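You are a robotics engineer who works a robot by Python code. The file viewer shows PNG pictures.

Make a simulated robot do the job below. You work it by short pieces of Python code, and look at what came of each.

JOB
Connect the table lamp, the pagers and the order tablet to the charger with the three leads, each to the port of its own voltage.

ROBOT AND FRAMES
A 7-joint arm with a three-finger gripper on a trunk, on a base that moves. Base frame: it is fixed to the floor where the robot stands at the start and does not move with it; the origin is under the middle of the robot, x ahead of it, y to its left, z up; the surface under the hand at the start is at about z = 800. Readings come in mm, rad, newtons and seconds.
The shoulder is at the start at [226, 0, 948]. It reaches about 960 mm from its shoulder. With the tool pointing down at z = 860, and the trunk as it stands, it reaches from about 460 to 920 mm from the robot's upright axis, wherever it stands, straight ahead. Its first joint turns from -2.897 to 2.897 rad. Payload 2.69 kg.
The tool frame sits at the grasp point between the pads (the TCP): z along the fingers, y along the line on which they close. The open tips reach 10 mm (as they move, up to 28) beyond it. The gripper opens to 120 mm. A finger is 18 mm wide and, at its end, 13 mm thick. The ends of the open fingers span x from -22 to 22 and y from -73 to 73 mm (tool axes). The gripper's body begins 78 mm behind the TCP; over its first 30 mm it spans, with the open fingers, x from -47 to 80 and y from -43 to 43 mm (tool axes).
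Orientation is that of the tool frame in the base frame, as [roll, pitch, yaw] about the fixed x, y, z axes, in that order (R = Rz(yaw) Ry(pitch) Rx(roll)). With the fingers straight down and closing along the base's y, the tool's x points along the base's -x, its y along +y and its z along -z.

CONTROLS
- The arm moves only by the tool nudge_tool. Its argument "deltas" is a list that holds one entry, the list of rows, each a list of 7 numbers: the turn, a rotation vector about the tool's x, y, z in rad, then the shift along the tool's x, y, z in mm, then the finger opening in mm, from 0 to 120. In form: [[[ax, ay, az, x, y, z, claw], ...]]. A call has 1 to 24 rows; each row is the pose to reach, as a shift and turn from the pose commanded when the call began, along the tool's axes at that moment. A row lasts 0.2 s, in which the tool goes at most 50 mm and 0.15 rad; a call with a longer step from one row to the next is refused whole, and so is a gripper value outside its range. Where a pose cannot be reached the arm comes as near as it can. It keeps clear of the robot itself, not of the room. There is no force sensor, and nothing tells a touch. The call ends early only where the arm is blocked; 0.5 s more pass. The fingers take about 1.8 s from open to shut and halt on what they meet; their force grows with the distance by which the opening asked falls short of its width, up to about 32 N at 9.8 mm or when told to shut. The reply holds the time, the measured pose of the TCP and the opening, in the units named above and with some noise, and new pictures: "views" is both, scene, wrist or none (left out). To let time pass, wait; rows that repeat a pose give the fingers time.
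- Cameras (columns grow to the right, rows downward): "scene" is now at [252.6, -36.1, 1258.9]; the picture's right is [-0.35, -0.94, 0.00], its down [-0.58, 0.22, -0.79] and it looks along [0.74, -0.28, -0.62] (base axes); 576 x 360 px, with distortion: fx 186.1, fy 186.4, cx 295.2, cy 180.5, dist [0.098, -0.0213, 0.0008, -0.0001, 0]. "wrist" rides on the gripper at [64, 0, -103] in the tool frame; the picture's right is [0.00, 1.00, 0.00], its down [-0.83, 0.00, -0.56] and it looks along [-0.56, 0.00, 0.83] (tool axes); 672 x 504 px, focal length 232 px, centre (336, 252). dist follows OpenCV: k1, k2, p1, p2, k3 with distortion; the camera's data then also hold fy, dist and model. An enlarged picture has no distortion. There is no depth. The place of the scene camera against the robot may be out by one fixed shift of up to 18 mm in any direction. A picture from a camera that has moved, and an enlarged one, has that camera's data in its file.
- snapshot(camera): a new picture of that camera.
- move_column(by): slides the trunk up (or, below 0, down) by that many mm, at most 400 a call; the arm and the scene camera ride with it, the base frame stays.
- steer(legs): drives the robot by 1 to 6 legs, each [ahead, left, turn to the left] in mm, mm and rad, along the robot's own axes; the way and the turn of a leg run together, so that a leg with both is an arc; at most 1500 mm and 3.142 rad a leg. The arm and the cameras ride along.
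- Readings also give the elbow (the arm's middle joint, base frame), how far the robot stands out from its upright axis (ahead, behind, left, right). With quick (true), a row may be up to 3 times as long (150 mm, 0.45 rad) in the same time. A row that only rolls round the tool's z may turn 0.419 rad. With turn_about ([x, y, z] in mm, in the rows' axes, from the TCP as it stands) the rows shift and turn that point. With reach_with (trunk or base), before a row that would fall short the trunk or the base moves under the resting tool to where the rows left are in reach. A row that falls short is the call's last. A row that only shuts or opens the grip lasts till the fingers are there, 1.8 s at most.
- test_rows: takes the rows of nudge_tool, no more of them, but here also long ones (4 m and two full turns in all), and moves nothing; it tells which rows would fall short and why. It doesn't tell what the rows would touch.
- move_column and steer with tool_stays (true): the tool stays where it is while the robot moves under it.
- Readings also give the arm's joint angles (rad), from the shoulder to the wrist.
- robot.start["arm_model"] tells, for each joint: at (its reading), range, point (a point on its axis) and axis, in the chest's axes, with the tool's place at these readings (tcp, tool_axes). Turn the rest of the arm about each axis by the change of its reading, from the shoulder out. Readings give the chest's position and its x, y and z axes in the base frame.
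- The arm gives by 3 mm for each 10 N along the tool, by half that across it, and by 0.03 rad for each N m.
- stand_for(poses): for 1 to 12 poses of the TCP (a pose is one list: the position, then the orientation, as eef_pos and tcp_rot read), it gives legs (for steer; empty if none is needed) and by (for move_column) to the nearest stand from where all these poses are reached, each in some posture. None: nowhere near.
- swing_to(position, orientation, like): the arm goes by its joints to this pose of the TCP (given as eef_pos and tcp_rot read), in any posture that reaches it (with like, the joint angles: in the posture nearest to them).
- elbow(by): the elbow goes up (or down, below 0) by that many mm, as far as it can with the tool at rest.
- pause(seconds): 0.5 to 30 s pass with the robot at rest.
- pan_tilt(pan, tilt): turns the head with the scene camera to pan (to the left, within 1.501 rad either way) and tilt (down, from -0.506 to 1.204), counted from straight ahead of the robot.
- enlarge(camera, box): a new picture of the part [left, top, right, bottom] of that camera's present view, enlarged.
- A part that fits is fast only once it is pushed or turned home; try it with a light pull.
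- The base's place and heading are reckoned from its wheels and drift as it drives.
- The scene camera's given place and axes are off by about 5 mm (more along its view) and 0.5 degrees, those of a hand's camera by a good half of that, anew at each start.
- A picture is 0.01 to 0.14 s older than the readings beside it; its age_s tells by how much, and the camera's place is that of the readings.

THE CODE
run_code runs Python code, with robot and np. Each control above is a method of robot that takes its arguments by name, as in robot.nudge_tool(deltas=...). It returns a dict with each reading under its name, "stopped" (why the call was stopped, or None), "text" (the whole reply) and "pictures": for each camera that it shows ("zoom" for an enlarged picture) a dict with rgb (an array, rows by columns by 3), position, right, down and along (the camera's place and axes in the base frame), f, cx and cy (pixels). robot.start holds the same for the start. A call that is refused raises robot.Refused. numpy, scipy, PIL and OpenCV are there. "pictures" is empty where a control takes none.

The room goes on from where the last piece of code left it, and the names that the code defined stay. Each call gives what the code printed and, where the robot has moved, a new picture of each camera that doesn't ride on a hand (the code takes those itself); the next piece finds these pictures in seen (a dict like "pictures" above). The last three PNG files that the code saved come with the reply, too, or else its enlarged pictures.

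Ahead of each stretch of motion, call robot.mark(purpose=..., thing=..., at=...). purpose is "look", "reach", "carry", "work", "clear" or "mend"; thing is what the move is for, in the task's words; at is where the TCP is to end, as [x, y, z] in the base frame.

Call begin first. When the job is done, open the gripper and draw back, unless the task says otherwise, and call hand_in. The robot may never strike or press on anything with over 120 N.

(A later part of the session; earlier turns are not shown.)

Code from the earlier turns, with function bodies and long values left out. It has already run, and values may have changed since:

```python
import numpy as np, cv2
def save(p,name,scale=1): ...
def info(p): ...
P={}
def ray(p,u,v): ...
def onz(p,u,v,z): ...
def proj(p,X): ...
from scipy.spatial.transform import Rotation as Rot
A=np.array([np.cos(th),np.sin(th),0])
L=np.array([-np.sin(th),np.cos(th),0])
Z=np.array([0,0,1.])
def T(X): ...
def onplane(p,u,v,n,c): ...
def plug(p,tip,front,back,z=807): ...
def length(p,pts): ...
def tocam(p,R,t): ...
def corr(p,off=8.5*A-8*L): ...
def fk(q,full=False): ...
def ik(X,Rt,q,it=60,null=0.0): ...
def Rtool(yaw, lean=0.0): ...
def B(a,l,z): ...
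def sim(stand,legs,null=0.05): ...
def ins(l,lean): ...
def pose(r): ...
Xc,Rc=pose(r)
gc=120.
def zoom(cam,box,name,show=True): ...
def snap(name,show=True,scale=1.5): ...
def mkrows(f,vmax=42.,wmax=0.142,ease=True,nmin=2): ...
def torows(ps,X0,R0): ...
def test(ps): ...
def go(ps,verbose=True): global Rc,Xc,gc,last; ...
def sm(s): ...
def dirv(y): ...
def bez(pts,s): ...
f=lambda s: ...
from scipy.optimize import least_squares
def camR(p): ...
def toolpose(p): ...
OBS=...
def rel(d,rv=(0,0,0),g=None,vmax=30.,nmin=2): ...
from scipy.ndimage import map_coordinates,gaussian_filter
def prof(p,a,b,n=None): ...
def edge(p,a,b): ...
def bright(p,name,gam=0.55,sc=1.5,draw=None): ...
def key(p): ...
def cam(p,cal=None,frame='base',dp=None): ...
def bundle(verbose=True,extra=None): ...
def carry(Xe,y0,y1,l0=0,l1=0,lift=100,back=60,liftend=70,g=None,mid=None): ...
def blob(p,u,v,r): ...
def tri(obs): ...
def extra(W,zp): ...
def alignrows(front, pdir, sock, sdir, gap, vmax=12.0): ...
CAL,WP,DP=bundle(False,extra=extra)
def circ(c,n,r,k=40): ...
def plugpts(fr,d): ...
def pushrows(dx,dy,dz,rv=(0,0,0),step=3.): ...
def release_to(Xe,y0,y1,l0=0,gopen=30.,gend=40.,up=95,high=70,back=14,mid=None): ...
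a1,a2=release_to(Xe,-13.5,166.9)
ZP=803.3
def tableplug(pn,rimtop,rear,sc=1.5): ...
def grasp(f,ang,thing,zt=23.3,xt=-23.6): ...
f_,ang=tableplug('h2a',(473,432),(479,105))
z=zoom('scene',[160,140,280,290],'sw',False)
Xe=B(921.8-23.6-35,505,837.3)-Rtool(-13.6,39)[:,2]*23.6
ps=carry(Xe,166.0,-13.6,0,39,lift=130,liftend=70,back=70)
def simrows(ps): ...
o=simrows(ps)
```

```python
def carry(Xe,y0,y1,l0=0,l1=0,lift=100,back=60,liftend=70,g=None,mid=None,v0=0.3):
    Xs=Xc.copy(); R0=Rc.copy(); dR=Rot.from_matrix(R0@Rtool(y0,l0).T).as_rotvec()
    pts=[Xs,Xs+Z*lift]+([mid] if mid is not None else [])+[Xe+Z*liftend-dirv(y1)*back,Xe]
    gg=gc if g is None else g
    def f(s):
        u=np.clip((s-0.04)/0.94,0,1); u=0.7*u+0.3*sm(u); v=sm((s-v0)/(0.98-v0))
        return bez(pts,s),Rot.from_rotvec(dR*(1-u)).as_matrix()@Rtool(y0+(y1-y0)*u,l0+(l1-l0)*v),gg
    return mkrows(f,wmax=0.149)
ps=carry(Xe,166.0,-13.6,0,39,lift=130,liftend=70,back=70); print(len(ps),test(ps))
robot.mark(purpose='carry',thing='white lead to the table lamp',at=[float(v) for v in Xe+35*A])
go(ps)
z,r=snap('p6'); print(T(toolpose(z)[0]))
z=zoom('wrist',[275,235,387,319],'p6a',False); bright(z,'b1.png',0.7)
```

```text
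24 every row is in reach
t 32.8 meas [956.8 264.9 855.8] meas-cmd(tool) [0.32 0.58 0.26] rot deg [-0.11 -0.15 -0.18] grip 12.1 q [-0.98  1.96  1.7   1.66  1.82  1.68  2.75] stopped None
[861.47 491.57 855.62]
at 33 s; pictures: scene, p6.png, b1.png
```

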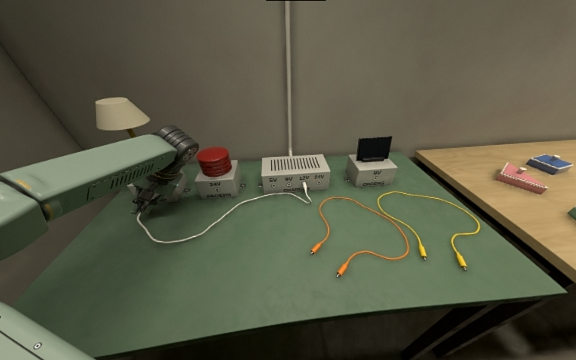

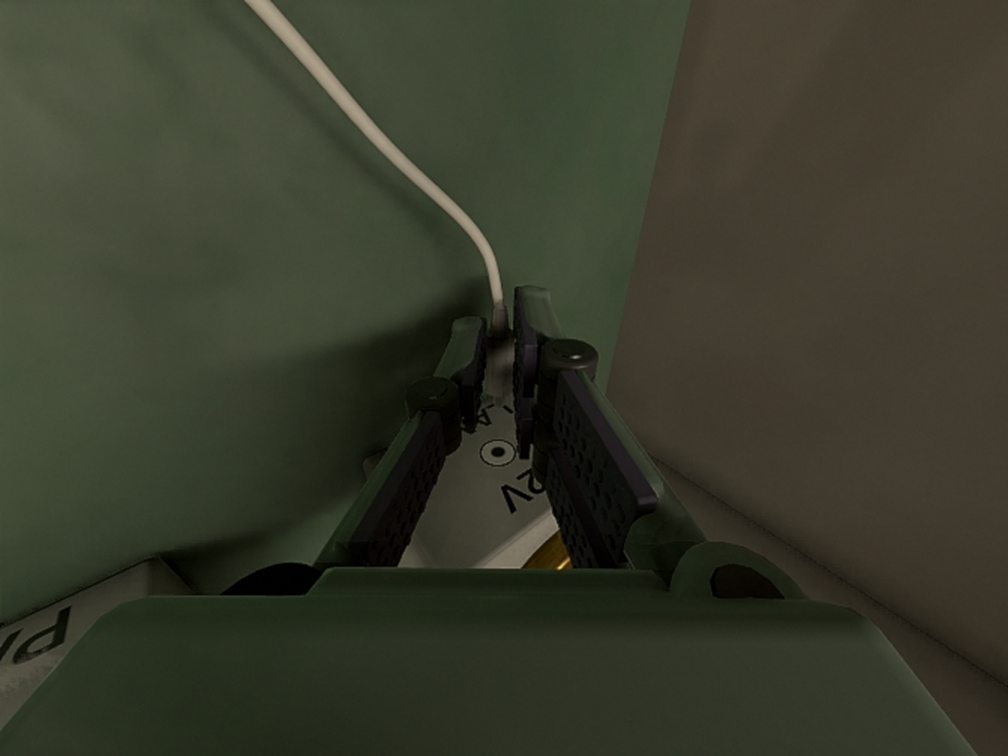

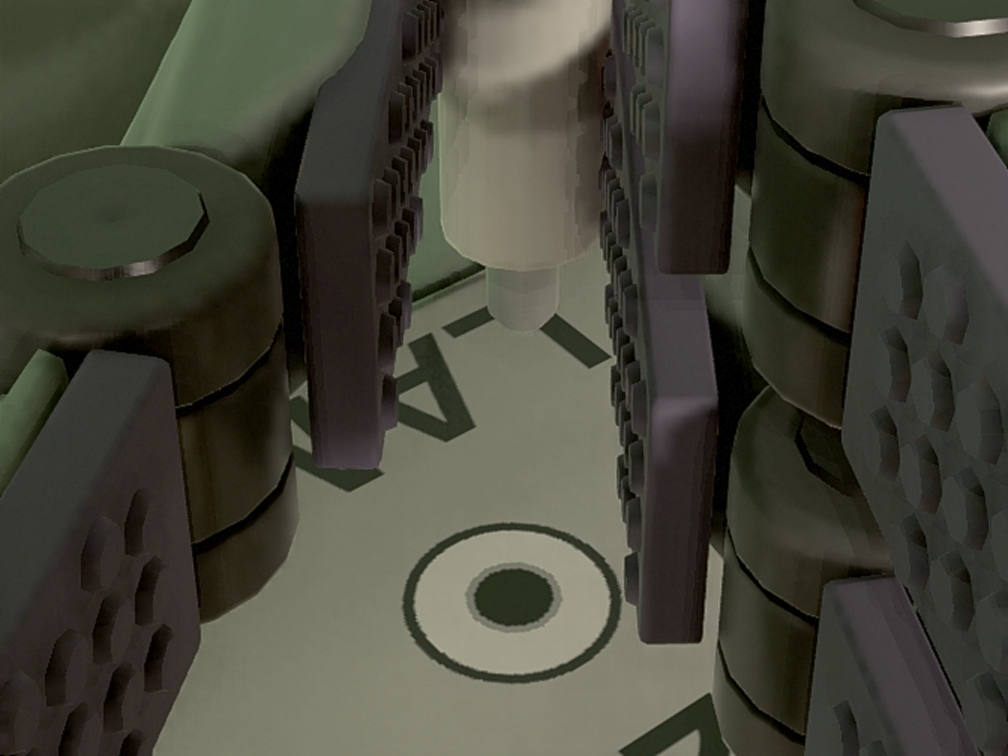

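```python
def ringfit(pn,c0,n=(1,0,0),rad=8.72,fixc=None,show=None):
    p=P[pn];qt=cam(p,frame='tool');im=gaussian_filter(np.log(p['rgb'].astype(float).mean(2)+8),0.8)
    c=np.array(c0,float);n=np.array(n,float)/np.linalg.norm(n);a=np.cross(n,[0,0,1.]);a/=np.linalg.norm(a);b=np.cross(n,a)
    for it,w in enumerate((1.6,1.0,0.8)):
        obs=[]
        for t in np.linspace(0,2*np.pi,90,endpoint=False):
            e=a*np.cos(t)+b*np.sin(t); rs=np.linspace(rad-w-.8,rad+w+.8,81); uv=np.array([proj(qt,c+e*r_) for r_ in rs])
            if uv.min()<1 or uv[:,0].max()>670 or uv[:,1].max()>502: continue
            v=map_coordinates(im,[uv[:,1]-.5,uv[:,0]-.5],order=1); k=int(round(0.75/(rs[1]-rs[0])))
            sc=np.minimum(v[:-2*k],v[2*k:])-v[k:-k]; i=sc.argmax()
            if sc[i]<0.22: continue
            seg=v[i:i+2*k+1]; lo=seg.min(); j=seg.argmin()
            hl,hr=(seg[0]+lo)/2,(seg[-1]+lo)/2
            il=np.interp(hl,seg[:j+1][::-1],np.arange(j+1)[::-1]); ir=np.interp(hr,seg[j:],np.arange(j,len(seg)))
            m=i+(il+ir)/2; obs.append([np.interp(m,np.arange(81),uv[:,0]),np.interp(m,np.arange(81),uv[:,1])])
        obs=np.array(obs)
        def res(x): return np.array([np.linalg.norm(onplane(qt,u,v,n,x@n)-x)-rad for u,v in obs])
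        s=least_squares(res,c,loss='cauchy',f_scale=0.05);c=s.x
    good=np.abs(s.fun)<0.15
    print(pn,'centre',c,'n',good.sum(),'rms',s.fun[good].std().round(3))
    if show: bright(p,show,0.7,1.5,[(obs[good],(0,255,255))])
    return c
def guess(pn,u,v,z=24,sc=1.5): return onz(cam(P[pn],frame='tool'),u/sc,v/sc,z)
for pn in('p1a','p2a'):
    q=cam(P[pn]);S=q['R'].T@(WP['s12']-q['X']);print('bundle',S);ringfit(pn,S)
ringfit('p3a',[-27.5,-.3,23.9]);ringfit('r1a',guess('r1a',550,545,46))
S=ringfit('p6a',guess('p6a',513,597),show='b1.png')
q=cam(P['p6a']);print(T(q['X']+q['R']@S), q['R'].T@dirv(-13.55)*57.3)
```

```text
bundle [-59.6   -0.38  24.97]
p1a centre [-61.63  -0.41  26.81] n 85 rms 0.026
bundle [-35.28  -1.06  23.15]
p2a centre [-37.52  -1.13  25.71] n 52 rms 0.039
p3a centre [-17.71  -0.18  11.65] n 29 rms 0.07
r1a centre [-32.06   1.82  47.38] n 65 rms 0.049
p6a centre [-62.7   -1.02  23.86] n 90 rms 0.032
[924.11 506.62 836.85] [-57.3   -0.35   0.2 ]
at 33 s; pictures: b1.png
```

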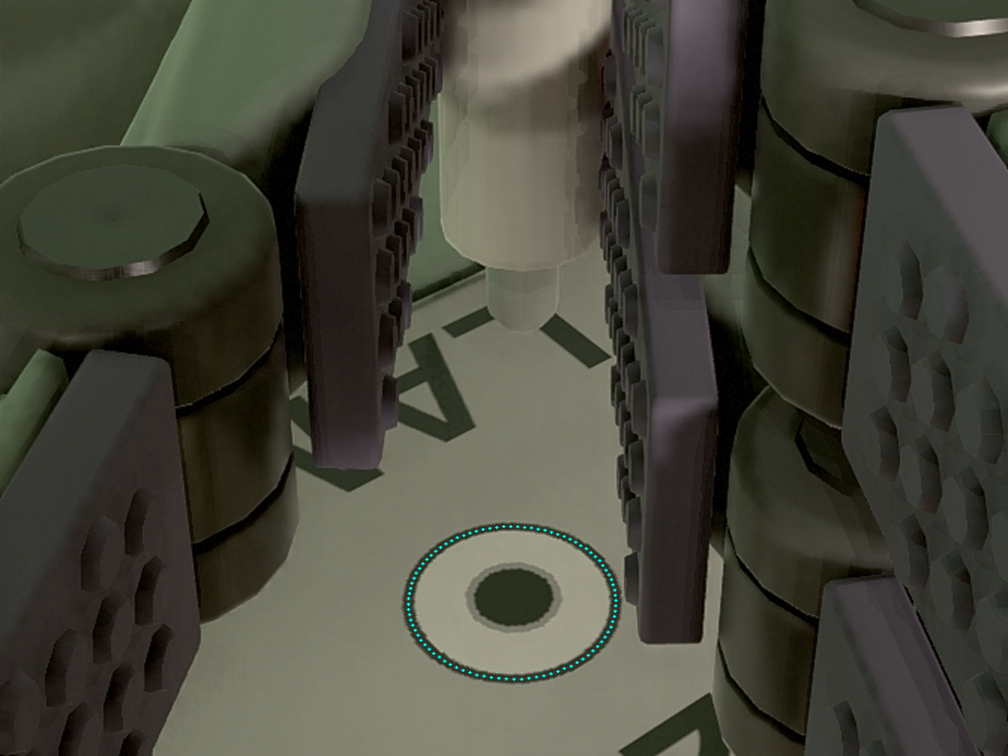

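```python
RAD=8.57
S=ringfit('p6a',guess('p6a',513,597),rad=RAD); uv=proj(cam(P['p6a'],frame='tool'),S); print(uv,blob(P['p6a'],342,398,28))
print(T(q['X']+q['R']@S))
OBS['slamp'].append(('p6a',uv[0],uv[1]))
CAL,WP,DP=bundle(False,extra=extra)
q=cam(P['p6a']); print(T(WP['slamp']),DP[key(P['p6a'])],'socket in tool',q['R'].T@(WP['slamp']-q['X']))
def held(pn,rimtop,z,sc=1.5):
    return onz(cam(P[pn],frame='tool'),rimtop[0]/sc,rimtop[1]/sc,z-6)+np.array([0,0,6.])
print(edge(P['p6a'],(348,173),(348,186)),held('p6a',(522,269),23.6),held('p2a',(521,356),23.9))
```

```text
p6a centre [-60.52  -0.97  21.74] n 90 rms 0.031
[341.52 399.77] (np.float64(342.4428926132837), np.float64(398.2523277467412), np.int64(1611))
[921.93 505.29 838.52]
cal [ 1.71  1.64  1.43  0.21  0.07 -0.37] [0.33 0.23 0.87 0.08 0.1  0.09] 
odo [ 0.12  0.39 -0.14] ztip [ 9.07 26.02] [0.82 0.92] zplug 804.26 1.04 hw -0.0 rms 0.46 max 1.6
[922.75 505.19 838.  ] [ 0.11 -0.31  0.11  0.    0.01  0.01] socket in tool [-61.45  -1.06  21.97]
[348. 181.] [-23.84  -0.15  23.6 ] [-23.8   -0.23  23.9 ]
at 33 s; pictures: none, as the robot has not moved
```

```python
CAL=np.array([1.48,1.73,2.05,0.27,0.13,-0.41]); DP={}
PF=held('p6a',(522,269),23.7); print(PF)
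ps=alignrows(PF,[-27.6,-0.15,0],[-60.9,-1.0,22.1],[-57.3,-0.35,0.1],12.0)
go(ps)
z,r=snap('p7',False); print(T(toolpose(z)[0]))
z=zoom('wrist',[275,225,387,309],'p7a',False)
S=ringfit('p7a',[-35.7,-0.3,23.7],rad=RAD,show='b1.png'); q=cam(z);print(T(q['X']+q['R']@S))
zoom('scene',[85,90,255,230],'s7')
```

```text
[-23.48  -0.11  23.7 ]
shift [-25.47  -0.8   -1.66] turn [-0.    0.1   0.04]
t 34.0 meas [982.6 256.8 856.7] meas-cmd(tool) [-1.19  0.55  0.09] rot deg [ 0.01 -0.28 -0.09] grip 12.1 q [-0.91  1.95  1.72  1.56  1.83  1.68  2.78] stopped None
[889.2  489.05 856.28]
p7a centre [-33.36   0.76  23.58] n 46 rms 0.027
[922.47 504.91 838.64]
at 34 s; pictures: scene, b1.png, s7.png
```

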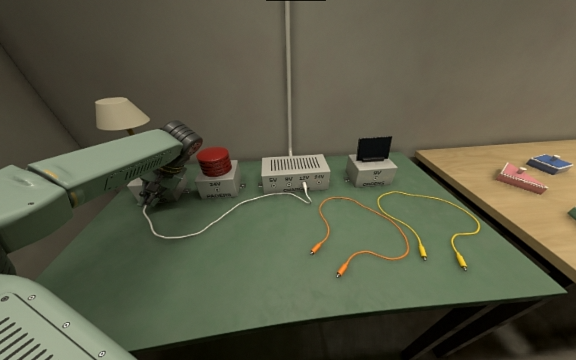

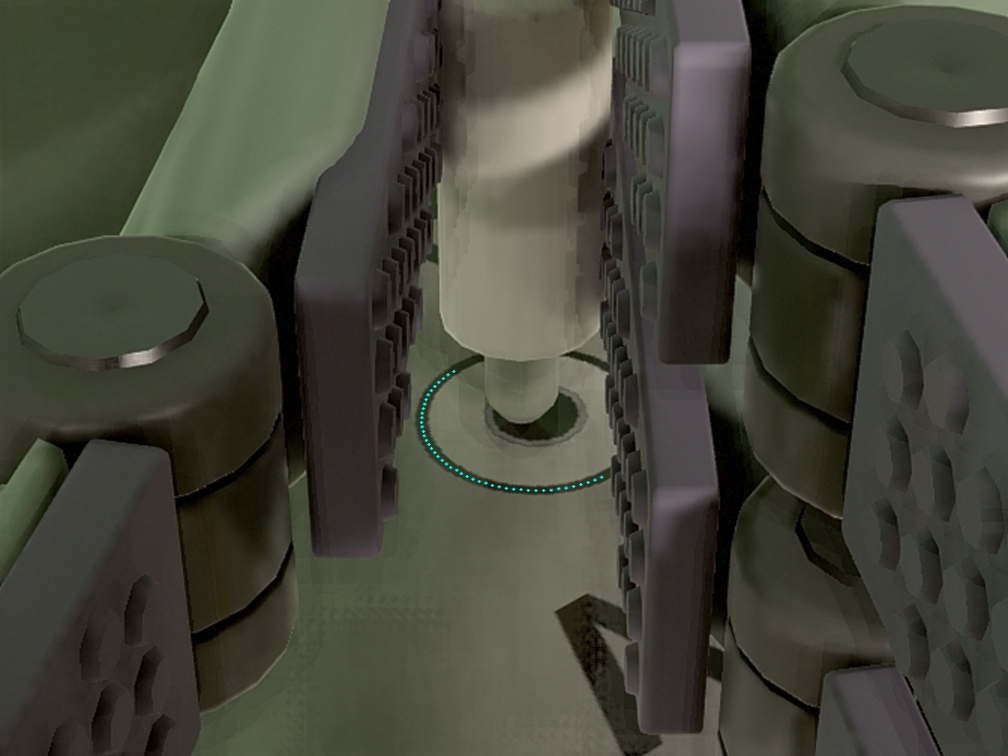

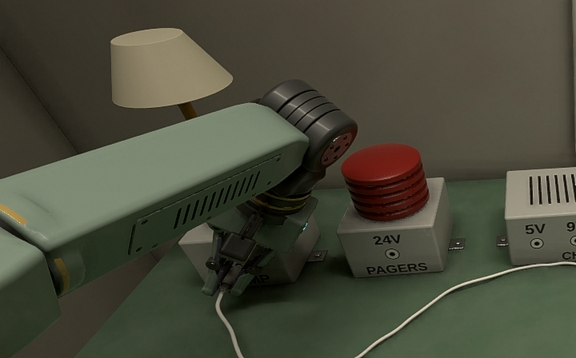

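```python
def pushrows(dx,dy,dz,step=3.,x0=-0.3):
    X0,R0,g0=Xc.copy(),Rc.copy(),gc
    n=int(np.ceil(abs(dx-x0)/step)); xs=np.linspace(x0,dx,n+1)
    return [(X0+R0@np.array([x,dy,dz]),R0,g0) for x in xs]
robot.mark(purpose='work',thing='white plug into the table lamp',at=[float(v) for v in Xc+Rc@np.array([-10,.9,0])])
go(pushrows(-15.0,0.9,0.1,x0=0))
z,r=snap('p8',False); print(T(toolpose(z)[0]))
z=zoom('wrist',[275,225,387,309],'p8a',False); bright(z,'b1.png',0.7)
```

```text
t 35.6 meas [993.1 256.8 857. ] meas-cmd(tool) [3.6  1.76 1.29] rot deg [0.06 0.78 0.33] grip 12.1 q [-0.87  1.94  1.73  1.5   1.82  1.69  2.81] stopped None
[898.74 490.18 856.76]
at 36 s; pictures: scene, b1.png
```

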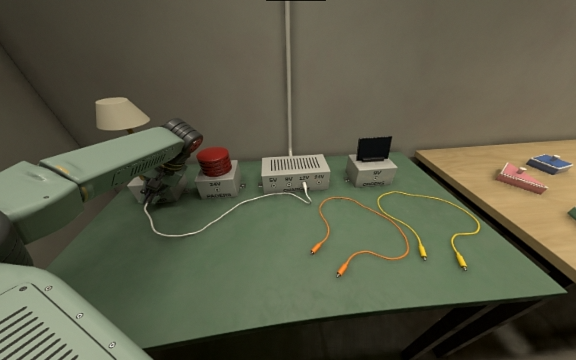

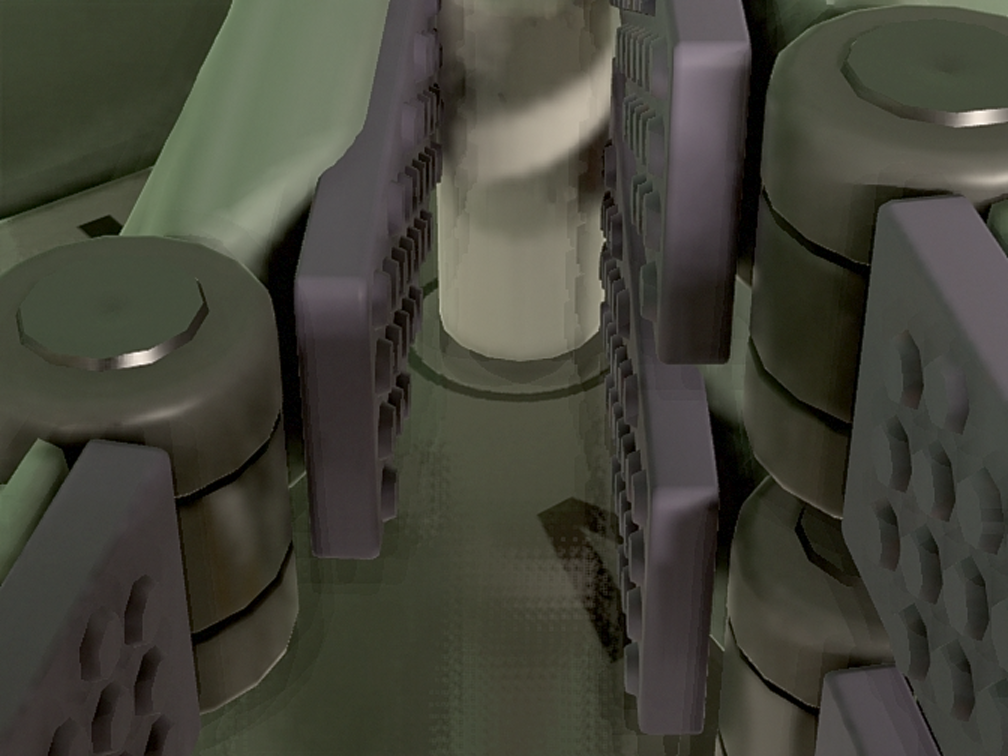

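```python
go(rel([-2.6,0,0],vmax=2.0))
z,r=snap('p9',False); print(T(toolpose(z)[0]))
z=zoom('wrist',[275,225,387,309],'p9a',False); bright(z,'b1.png',0.7)
```

```text
t 36.2 meas [992.9 255.9 856.7] meas-cmd(tool) [6.19 0.86 0.94] rot deg [0.01 0.76 0.08] grip 12.1 q [-0.86  1.94  1.74  1.49  1.82  1.69  2.81] stopped None
[899.55 489.93 856.36]
at 36 s; pictures: scene, b1.png
```

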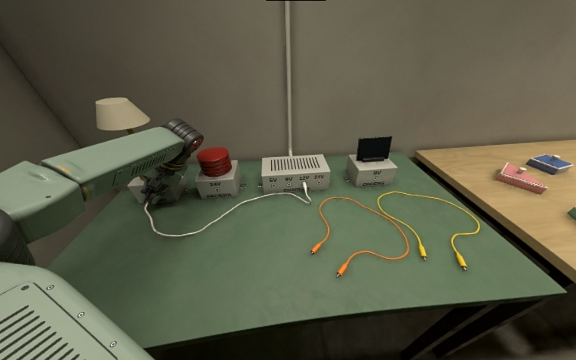

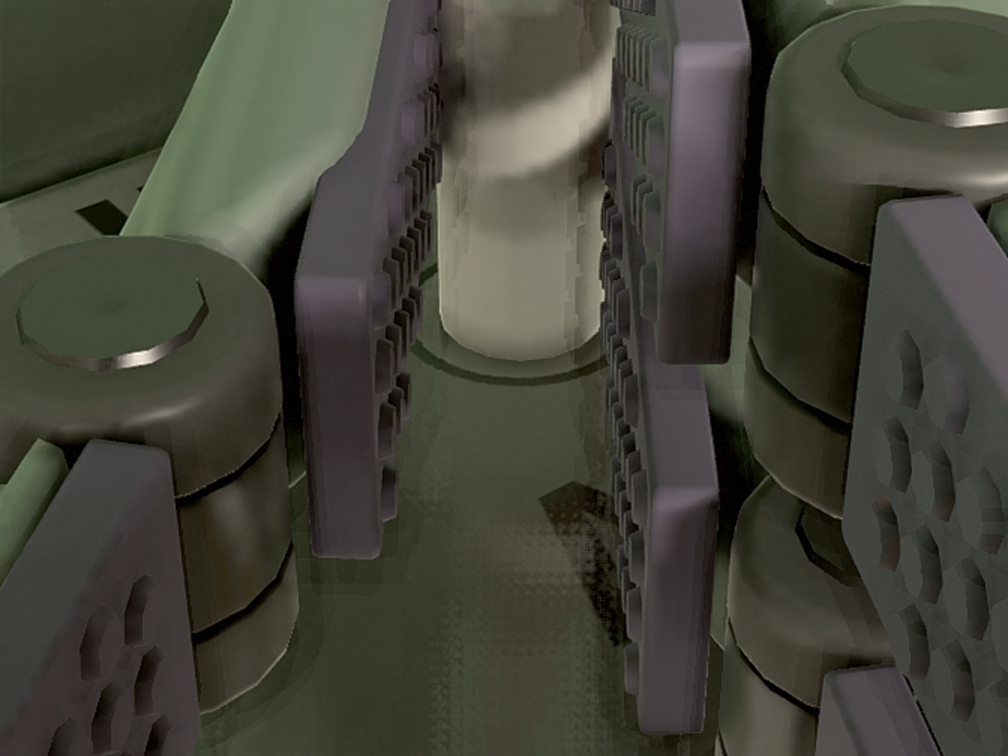

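```python
go(rel([7.3,0.3,0.3],vmax=4.0))
z,r=snap('p10',False); print(T(toolpose(z)[0]))
z=zoom('wrist',[275,225,387,309],'p10a',False); bright(z,'b1.png',0.7)
zoom('scene',[285,180,400,290],'s10')
```

```text
t 37.2 meas [992.7 256.1 856.4] meas-cmd(tool) [-0.87  0.48  0.97] rot deg [-0.11 -0.06  0.09] grip 12.1 q [-0.87  1.94  1.73  1.51  1.83  1.68  2.8 ] stopped None
[899.69 491.36 856.94]
at 37 s; pictures: scene, b1.png, s10.png
```

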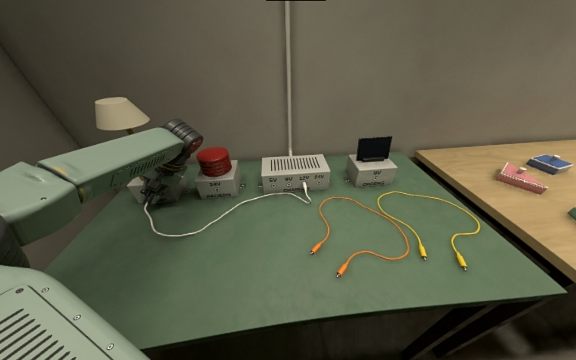

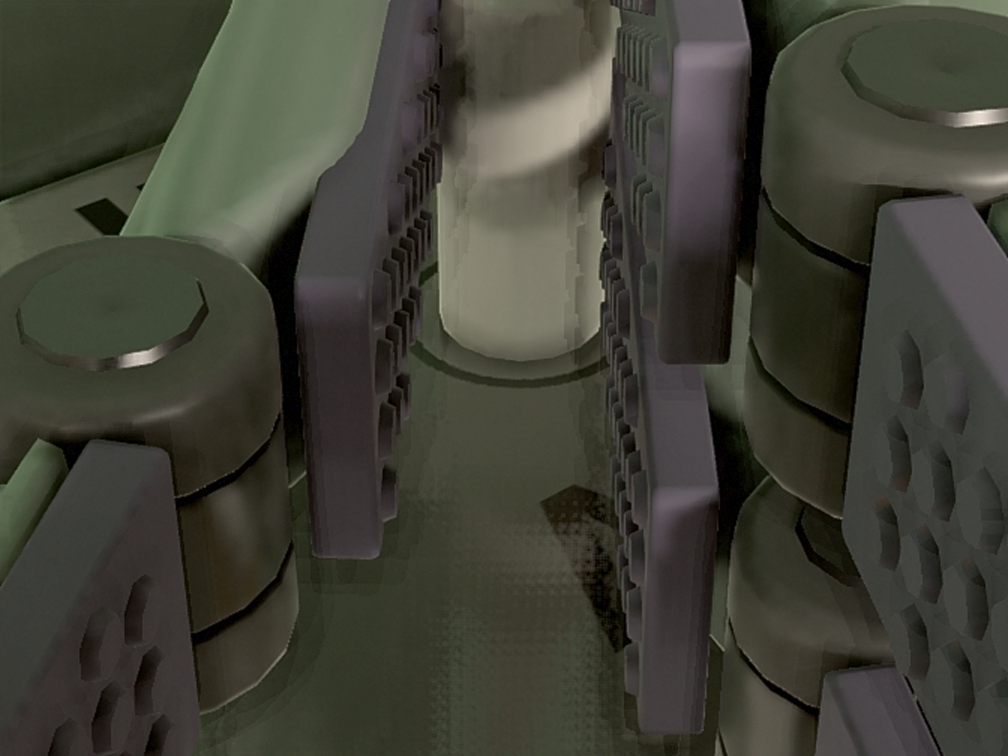

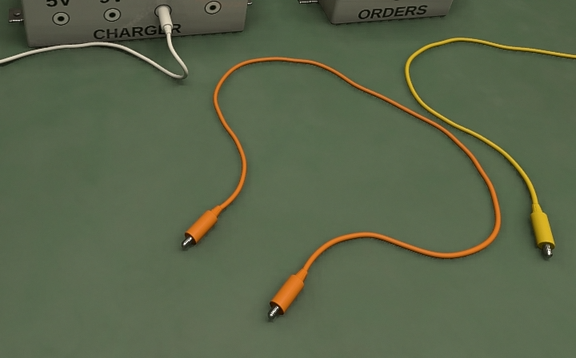

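```python
HP=[]
for x in np.linspace(-47,47,7):
    for y in np.linspace(-47,47,7):
        for zz in(-78,-104,-130): HP.append([x,y,zz])
for zz in(-150,-180,-210,-235,-270):
    for t in np.linspace(0,6.28,12): HP.append([50*np.cos(t),50*np.sin(t),zz])
for y in(-20,20):
    for zz in(-78,-130): HP.append([90,y,zz])
HP=np.array(HP,float)
def cyl(p,a,l,r,z0,z1):
    dr=np.hypot(p[:,0]-a,p[:,1]-l)-r; dz=np.maximum(z0-p[:,2],p[:,2]-z1)
    return np.where((dr>0)&(dz>0),np.hypot(dr,dz),np.maximum(dr,dz)).min()
def box(p,lo,hi):
    d=np.maximum(np.array(lo)-p,p-np.array(hi)); return np.where((d>0).any(1),np.linalg.norm(np.maximum(d,0),axis=1),d.max(1)).min()
def clear(ps):
    out=[]
    for X,R,g in ps:
        p=(HP@R.T+X)@np.c_[A,L,Z]
        out.append([cyl(p,982,314,47,878,946),cyl(p,982,505,60,1040,1125),box(p,[923,254,800],[1040,374,880]),box(p,[925,-78,800],[1040,165,883]),box(p,[970,-312,878],[1005,-184,972]),box(p,[921,445,800],[1040,566,880])])
    return dict(zip(('stack','shade','pagerbox','charger','tablet','lampbox'),np.array(out).min(0).round(0)))
Xe=np.array([678.4,-158.8,868.])
a1,a2=release_to(Xe,-13.6,114.7,l0=39,up=70,back=32); print(len(a2),test(a1+a2),clear(a1),clear(a2)); print(np.array([T(p[0]) for p in a2]).round(0)[::2])
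```

```text
19 every row is in reach {'stack': np.float64(15.0), 'shade': np.float64(44.0), 'pagerbox': np.float64(30.0), 'charger': np.float64(188.0), 'tablet': np.float64(465.0), 'lampbox': np.float64(32.0)} {'stack': np.float64(14.0), 'shade': np.float64(42.0), 'pagerbox': np.float64(33.0), 'charger': np.float64(165.0), 'tablet': np.float64(244.0), 'lampbox': np.float64(58.0)}
[[883. 472. 878.]
 [851. 434. 895.]
 [826. 387. 904.]
 [803. 336. 911.]
 [780. 277. 915.]
 [756. 208. 916.]
 [733. 137. 913.]
 [714.  74. 904.]
 [701.  26. 888.]
 [697.  12. 868.]]
at 37 s; pictures: scene
```

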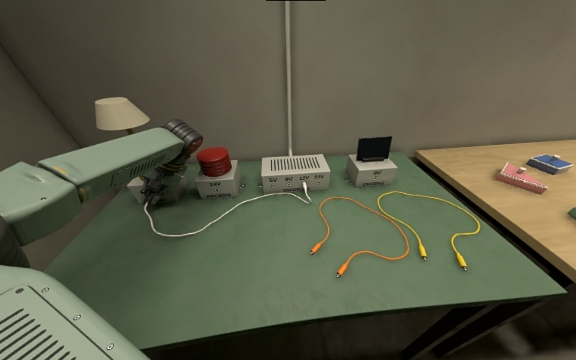

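```python
a1,a2=release_to(Xe,-13.6,114.7,l0=39,up=60,back=44); print(len(a2),test(a1+a2),clear(a2))
robot.mark(purpose='clear',thing='white plug in the table lamp',at=[float(v) for v in a1[-1][0]])
go(a1)
z,r=snap('r2',False); z=zoom('wrist',[275,190,387,274],'r2a',False); bright(z,'b1.png',0.7)
robot.mark(purpose='reach',thing='orange lead, first plug',at=[678.4,-158.8,827.])
go(a2)
z,r=snap('h3'); z=zoom('wrist',[280,180,392,264],'h3a',False); bright(z,'b2.png',0.7)
```

```text
19 every row is in reach {'stack': np.float64(17.0), 'shade': np.float64(44.0), 'pagerbox': np.float64(33.0), 'charger': np.float64(169.0), 'tablet': np.float64(244.0), 'lampbox': np.float64(57.0)}
t 38.7 meas [981.7 244.8 872.2] meas-cmd(tool) [ 0.2  -0.13  0.17] rot deg [-0.11 -0.14  0.02] grip 29.5 q [-0.89  1.97  1.7   1.55  1.8   1.71  2.78] stopped None
t 43.0 meas [ 678.9 -157.8  868.5] meas-cmd(tool) [-0.7  -0.87 -0.5 ] rot deg [-0.09 -0.11 -0.27] grip 39.6 q [-0.59  1.91  1.25  2.23  1.11  1.6  -0.56] stopped None
at 43 s; pictures: scene, b1.png, h3.png, b2.png
```

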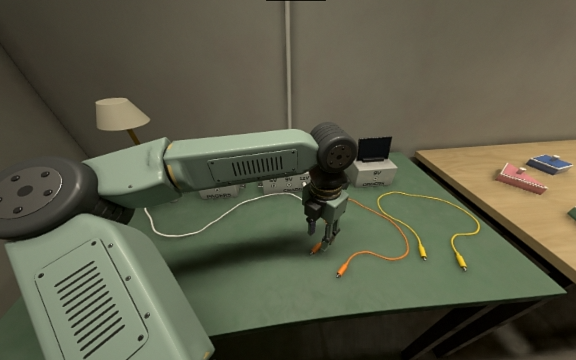

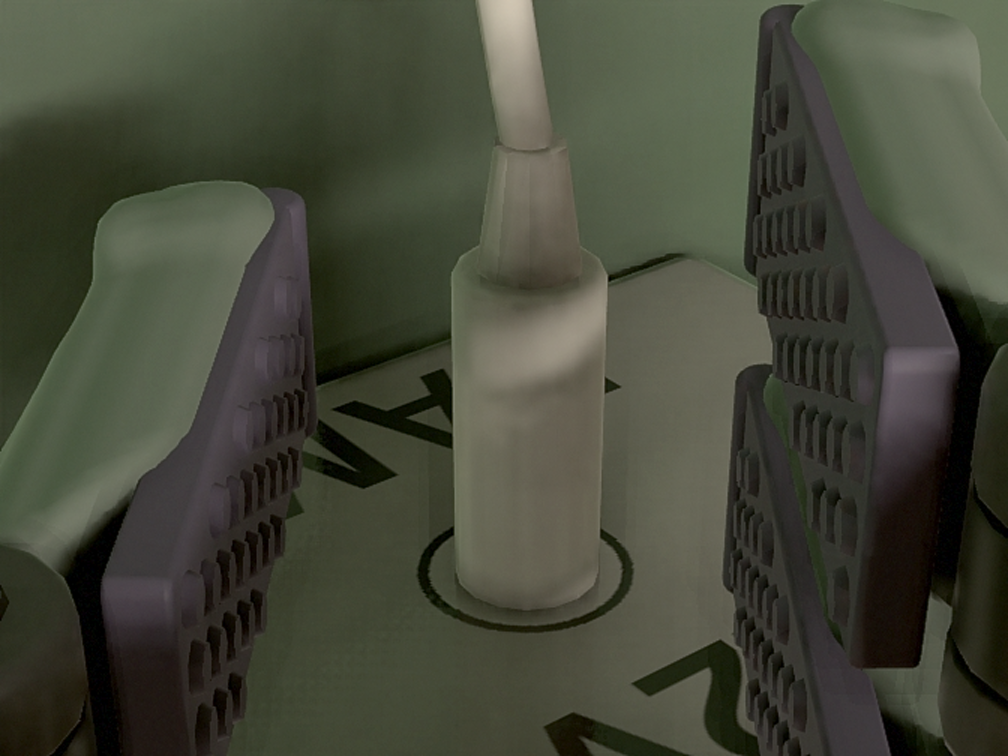

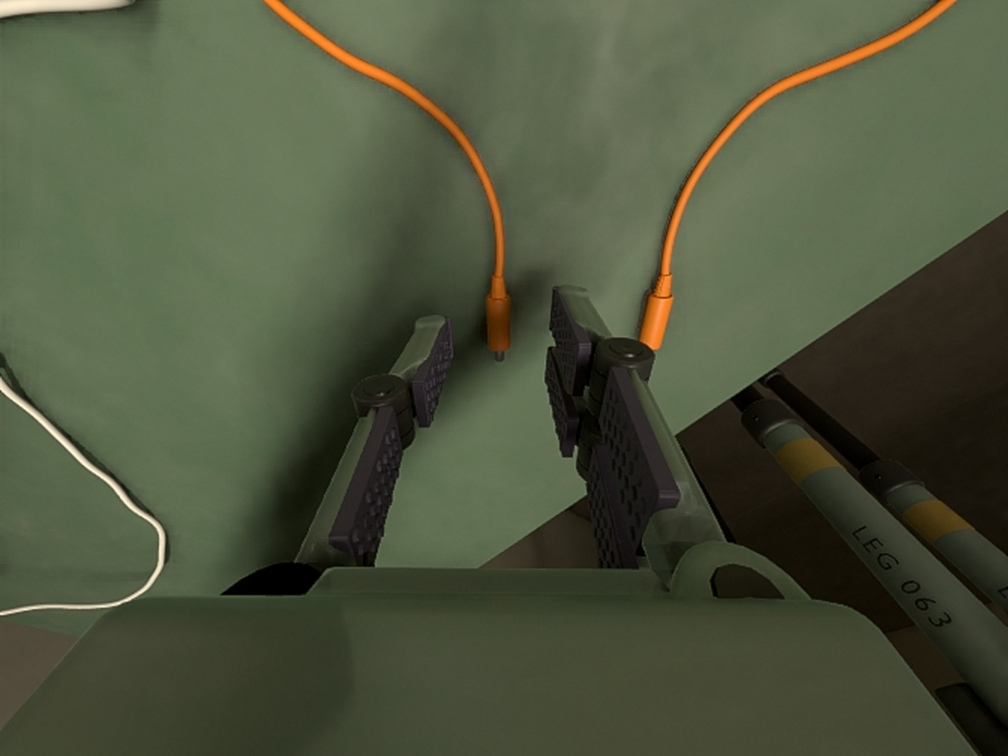

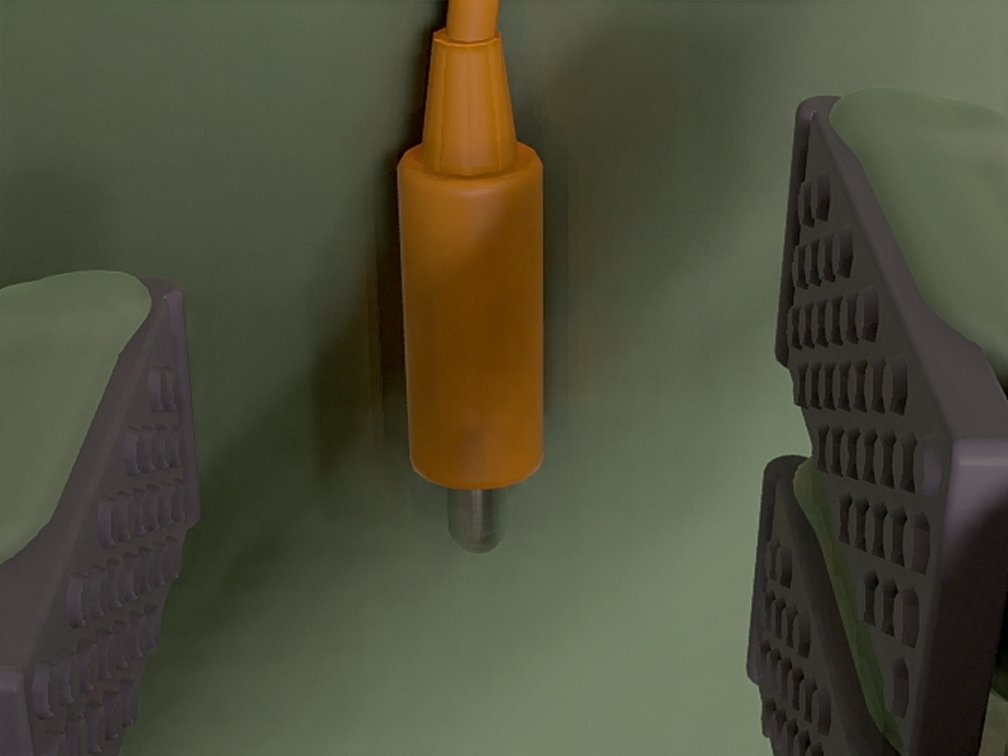

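```python
zoom('wrist',[385,165,497,249],'h3b',False)
f_,ang=tableplug('h3a',(477,489),(470.3,166))
def width(pn,v,ul,ur,sc=1.5):
    p=P[pn];a_=edge(p,(ul/sc-6,v/sc),(ul/sc+6,v/sc));b_=edge(p,(ur/sc-6,v/sc),(ur/sc+6,v/sc));q=cam(p);return np.linalg.norm(onz(q,*a_,ZP)-onz(q,*b_,ZP)).round(2)
print([width('h3a',v,400+(v-200)/27,543) for v in(200,260,320,380,440)],[width('h2a',v,406,552-(v-130)/25) for v in(140,200,260,320,380)])
grasp(f_,ang,'orange lead, first plug')
z,r=snap('g3',False); print(toolpose(z)[0])
z=zoom('wrist',[275,200,387,284],'g3a',False); bright(z,'b1.png',0.7)
z=zoom('wrist',[420,190,532,274],'g3c',False); bright(z,'b2.png',0.8)
```

```text
front [-24.49  -0.76  65.29] rear [ 2.81 -1.4  65.23] len 27.3 turn about z -1.35 world [ 667.05 -134.89  803.3 ] tool-cmd [-1.84  0.79 -0.54]
[np.float64(12.21), np.float64(12.2), np.float64(12.17), np.float64(12.13), np.float64(11.91)] [np.float64(12.2), np.float64(12.18), np.float64(12.19), np.float64(12.17), np.float64(11.77)]
shift [-0.89 -1.11 41.99]
t 45.2 meas [ 678.9 -156.   826.3] meas-cmd(tool) [-1.43 -0.55 -0.29] rot deg [ 0.09 -0.   -0.12] grip 12.1 q [-0.59  1.86  1.34  2.29  1.2   1.55 -0.61] stopped None
[ 677.92 -155.45  827.55]
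at 45 s; pictures: scene, b1.png, b2.png
```

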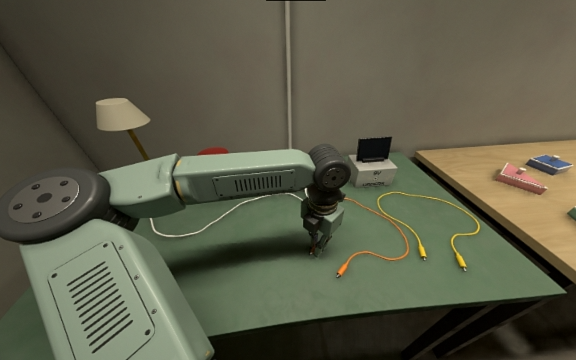

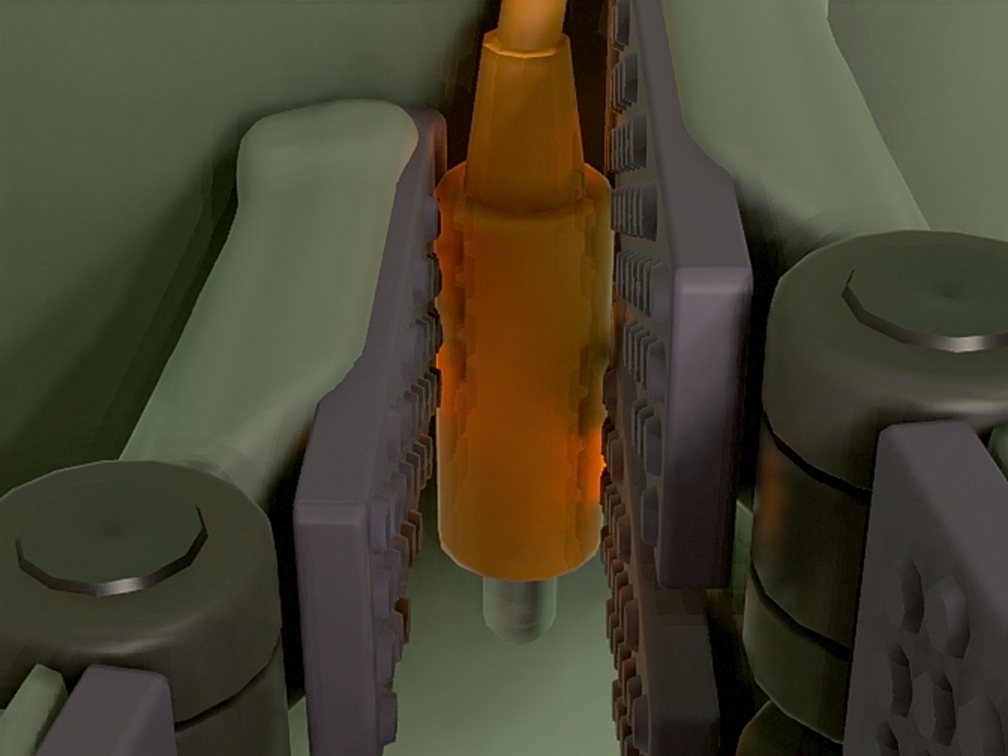

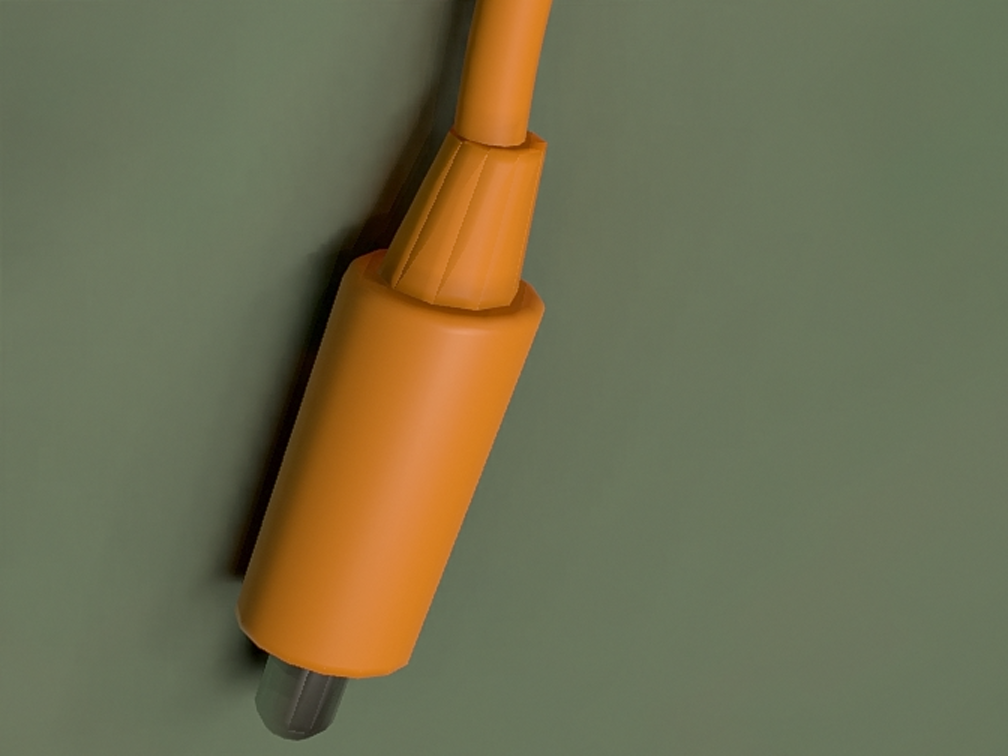

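```python
Xe=B(927.6-23.6-32,-36.6,861.0)
ps=carry(Xe,116.0,-13.5,lift=120,liftend=45,back=70); print(len(ps),test(ps),clear(ps)); print(np.array([T(p[0]) for p in ps]).round(0)[::2])
robot.mark(purpose='carry',thing='orange lead to the charger 24V port',at=[float(v) for v in Xe+32*A])
go(ps)
z,r=snap('p11'); print(T(toolpose(z)[0]))
z=zoom('wrist',[275,230,387,314],'p11a',False)
q=cam(z);S0=q['R'].T@(WP['s24']-q['X']);print('expected',S0)
S=ringfit('p11a',S0,rad=RAD,show='b1.png');print(T(q['X']+q['R']@S), q['R'].T@dirv(-13.55)*57.3)
```

```text
18 every row is in reach {'stack': np.float64(263.0), 'shade': np.float64(433.0), 'pagerbox': np.float64(249.0), 'charger': np.float64(56.0), 'tablet': np.float64(113.0), 'lampbox': np.float64(426.0)}
[[698.  13. 845.]
 [708.   8. 879.]
 [723.   2. 896.]
 [741.  -6. 904.]
 [762. -13. 905.]
 [784. -21. 902.]
 [809. -28. 894.]
 [836. -33. 882.]
 [864. -36. 866.]]
t 49.8 meas [ 836.6 -246.   862.5] meas-cmd(tool) [ 0.62  2.59 -1.5 ] rot deg [ 0.15 -0.   -0.06] grip 12.1 q [-0.25  1.77  1.37  1.63  1.36  1.76  1.96] stopped None
[870.1  -34.1  861.55]
expected [-56.81  -3.93  23.48]
p11a centre [-57.87  -2.95  24.97] n 90 rms 0.035
[927.99 -35.99 836.54] [-57.3   -0.45  -0.04]
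at 50 s; pictures: scene, p11.png, b1.png
```

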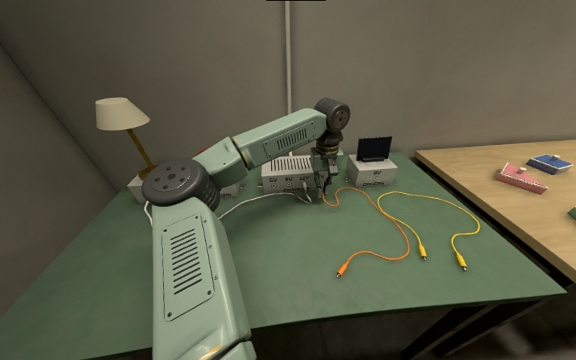

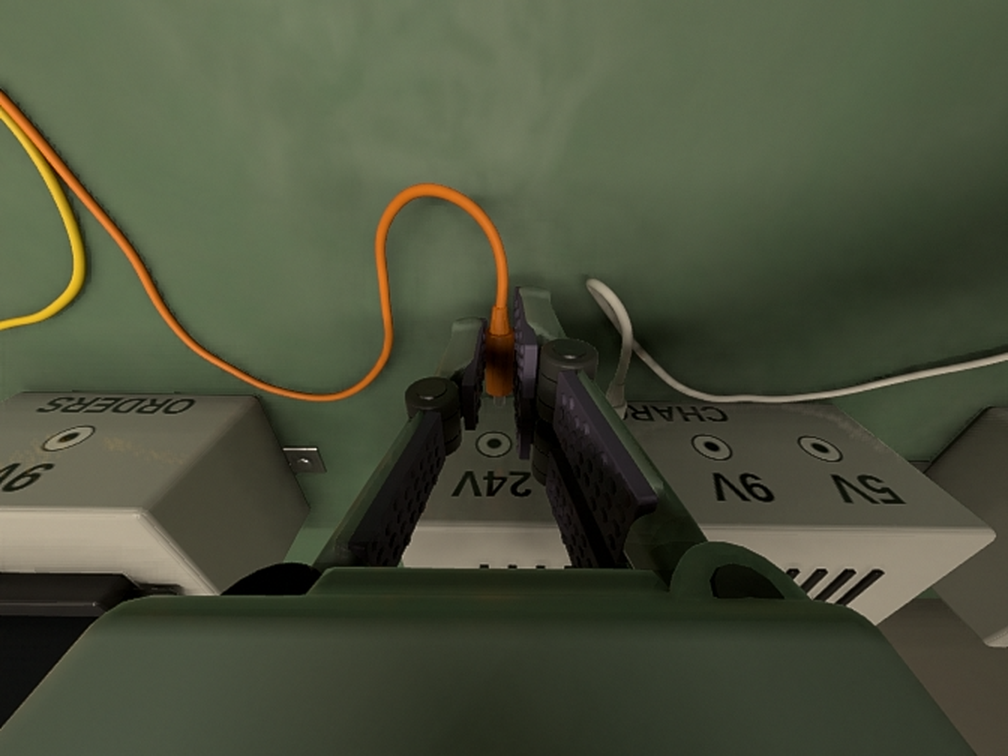

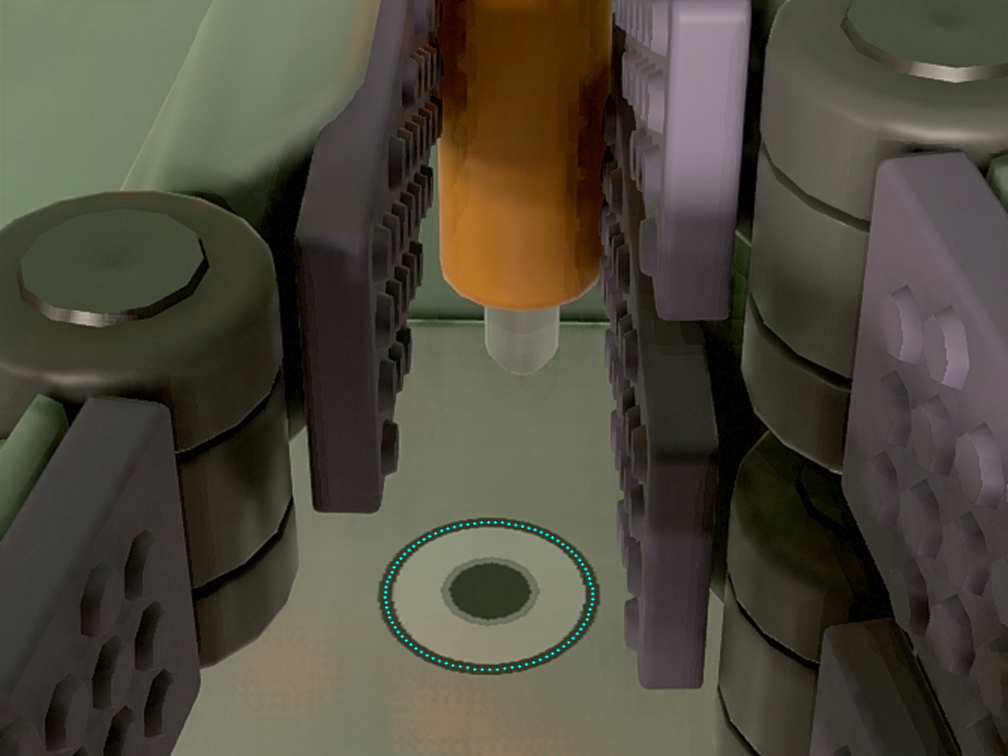

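```python
z=zoom('wrist',[0,250,112,334],'p11b',False); q=cam(z)
So=ringfit('p11b',q['R'].T@(WP['sord']-q['X']),n=q['R'].T@dirv(-13.55),rad=RAD); SORD=q['X']+q['R']@So; print('orders',T(SORD),T(onz(q,*proj(q,SORD),837.0)))
PF=held('p11a',(521,310),23.7); print(PF)
ps=alignrows(PF,[-27.6,-0.15,0],[-57.9,-2.8,24.1],[-57.3,-0.4,0.],13.0)
go(ps)
z,r=snap('p12',False); print(T(toolpose(z)[0]))
z=zoom('wrist',[275,225,387,309],'p12a',False)
S=ringfit('p12a',[-35.7,-0.3,23.7],rad=RAD,show='b1.png'); q=cam(z);print(T(q['X']+q['R']@S))
```

```text
p11b centre [ -54.95 -211.11   23.61] n 90 rms 0.025
orders [ 928.89 -244.17  837.87] [ 929.76 -245.64  837.  ]
[-23.12  -0.18  23.7 ]
shift [-21.78  -2.49   0.4 ] turn [0.   0.   0.09]
t 50.9 meas [ 857.5 -255.5  862.2] meas-cmd(tool) [-0.14  0.72 -1.6 ] rot deg [ 0.03  0.11 -0.15] grip 12.1 q [-0.21  1.77  1.39  1.53  1.38  1.76  2.02] stopped None
[892.45 -38.59 861.55]
p12a centre [-35.36   1.08  24.74] n 57 rms 0.045
[927.73 -36.94 836.73]
at 51 s; pictures: scene, b1.png
```

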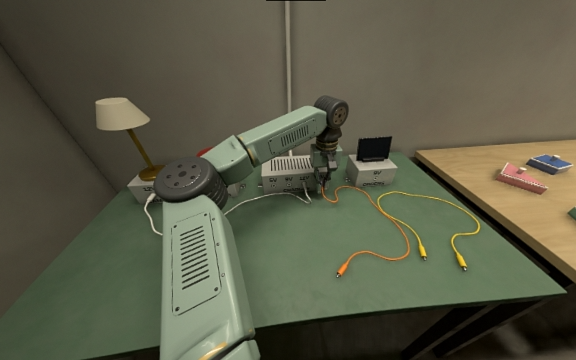

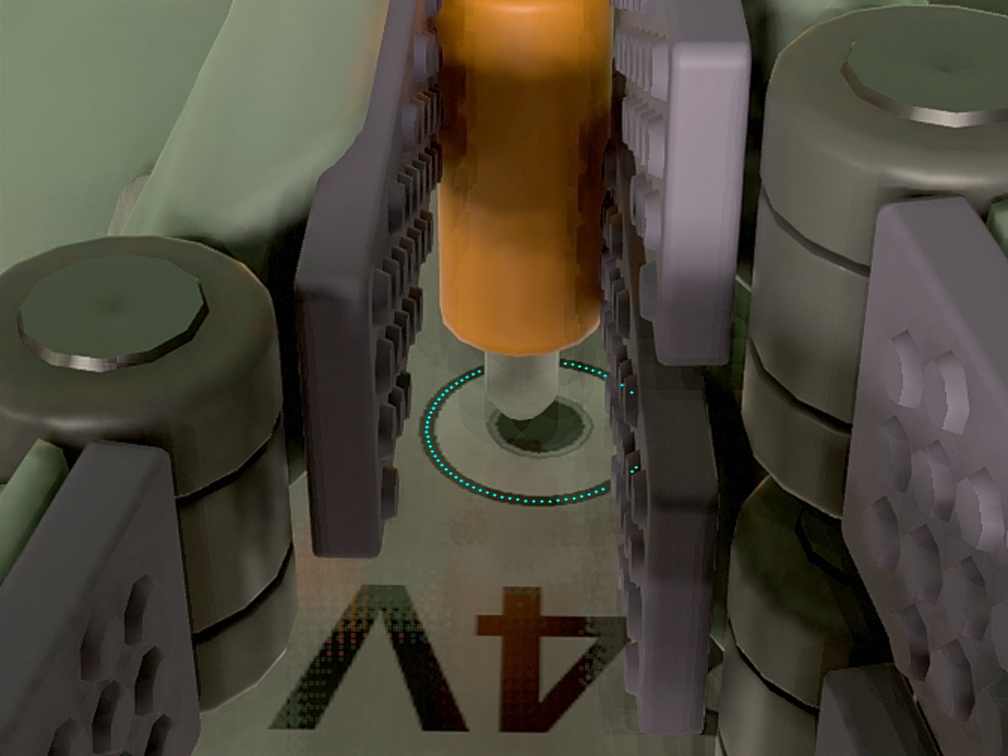

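```python
robot.mark(purpose='work',thing='orange plug into the charger 24V port',at=[float(v) for v in Xc+Rc@np.array([-12.3,1.2,.9])])
go(pushrows(-17.7,1.2,0.9,x0=-0.7))
z,r=snap('p13',False); print(T(toolpose(z)[0]))
z=zoom('wrist',[275,225,387,309],'p13a',False); bright(z,'b1.png',0.7)
```

```text
t 52.6 meas [ 868.5 -257.1  858.9] meas-cmd(tool) [6.49 0.55 0.8 ] rot deg [-0.09  0.4  -0.38] grip 12.1 q [-0.18  1.77  1.4   1.48  1.38  1.76  2.05] stopped None
[904.45 -37.44 860.61]
at 53 s; pictures: scene, b1.png
```

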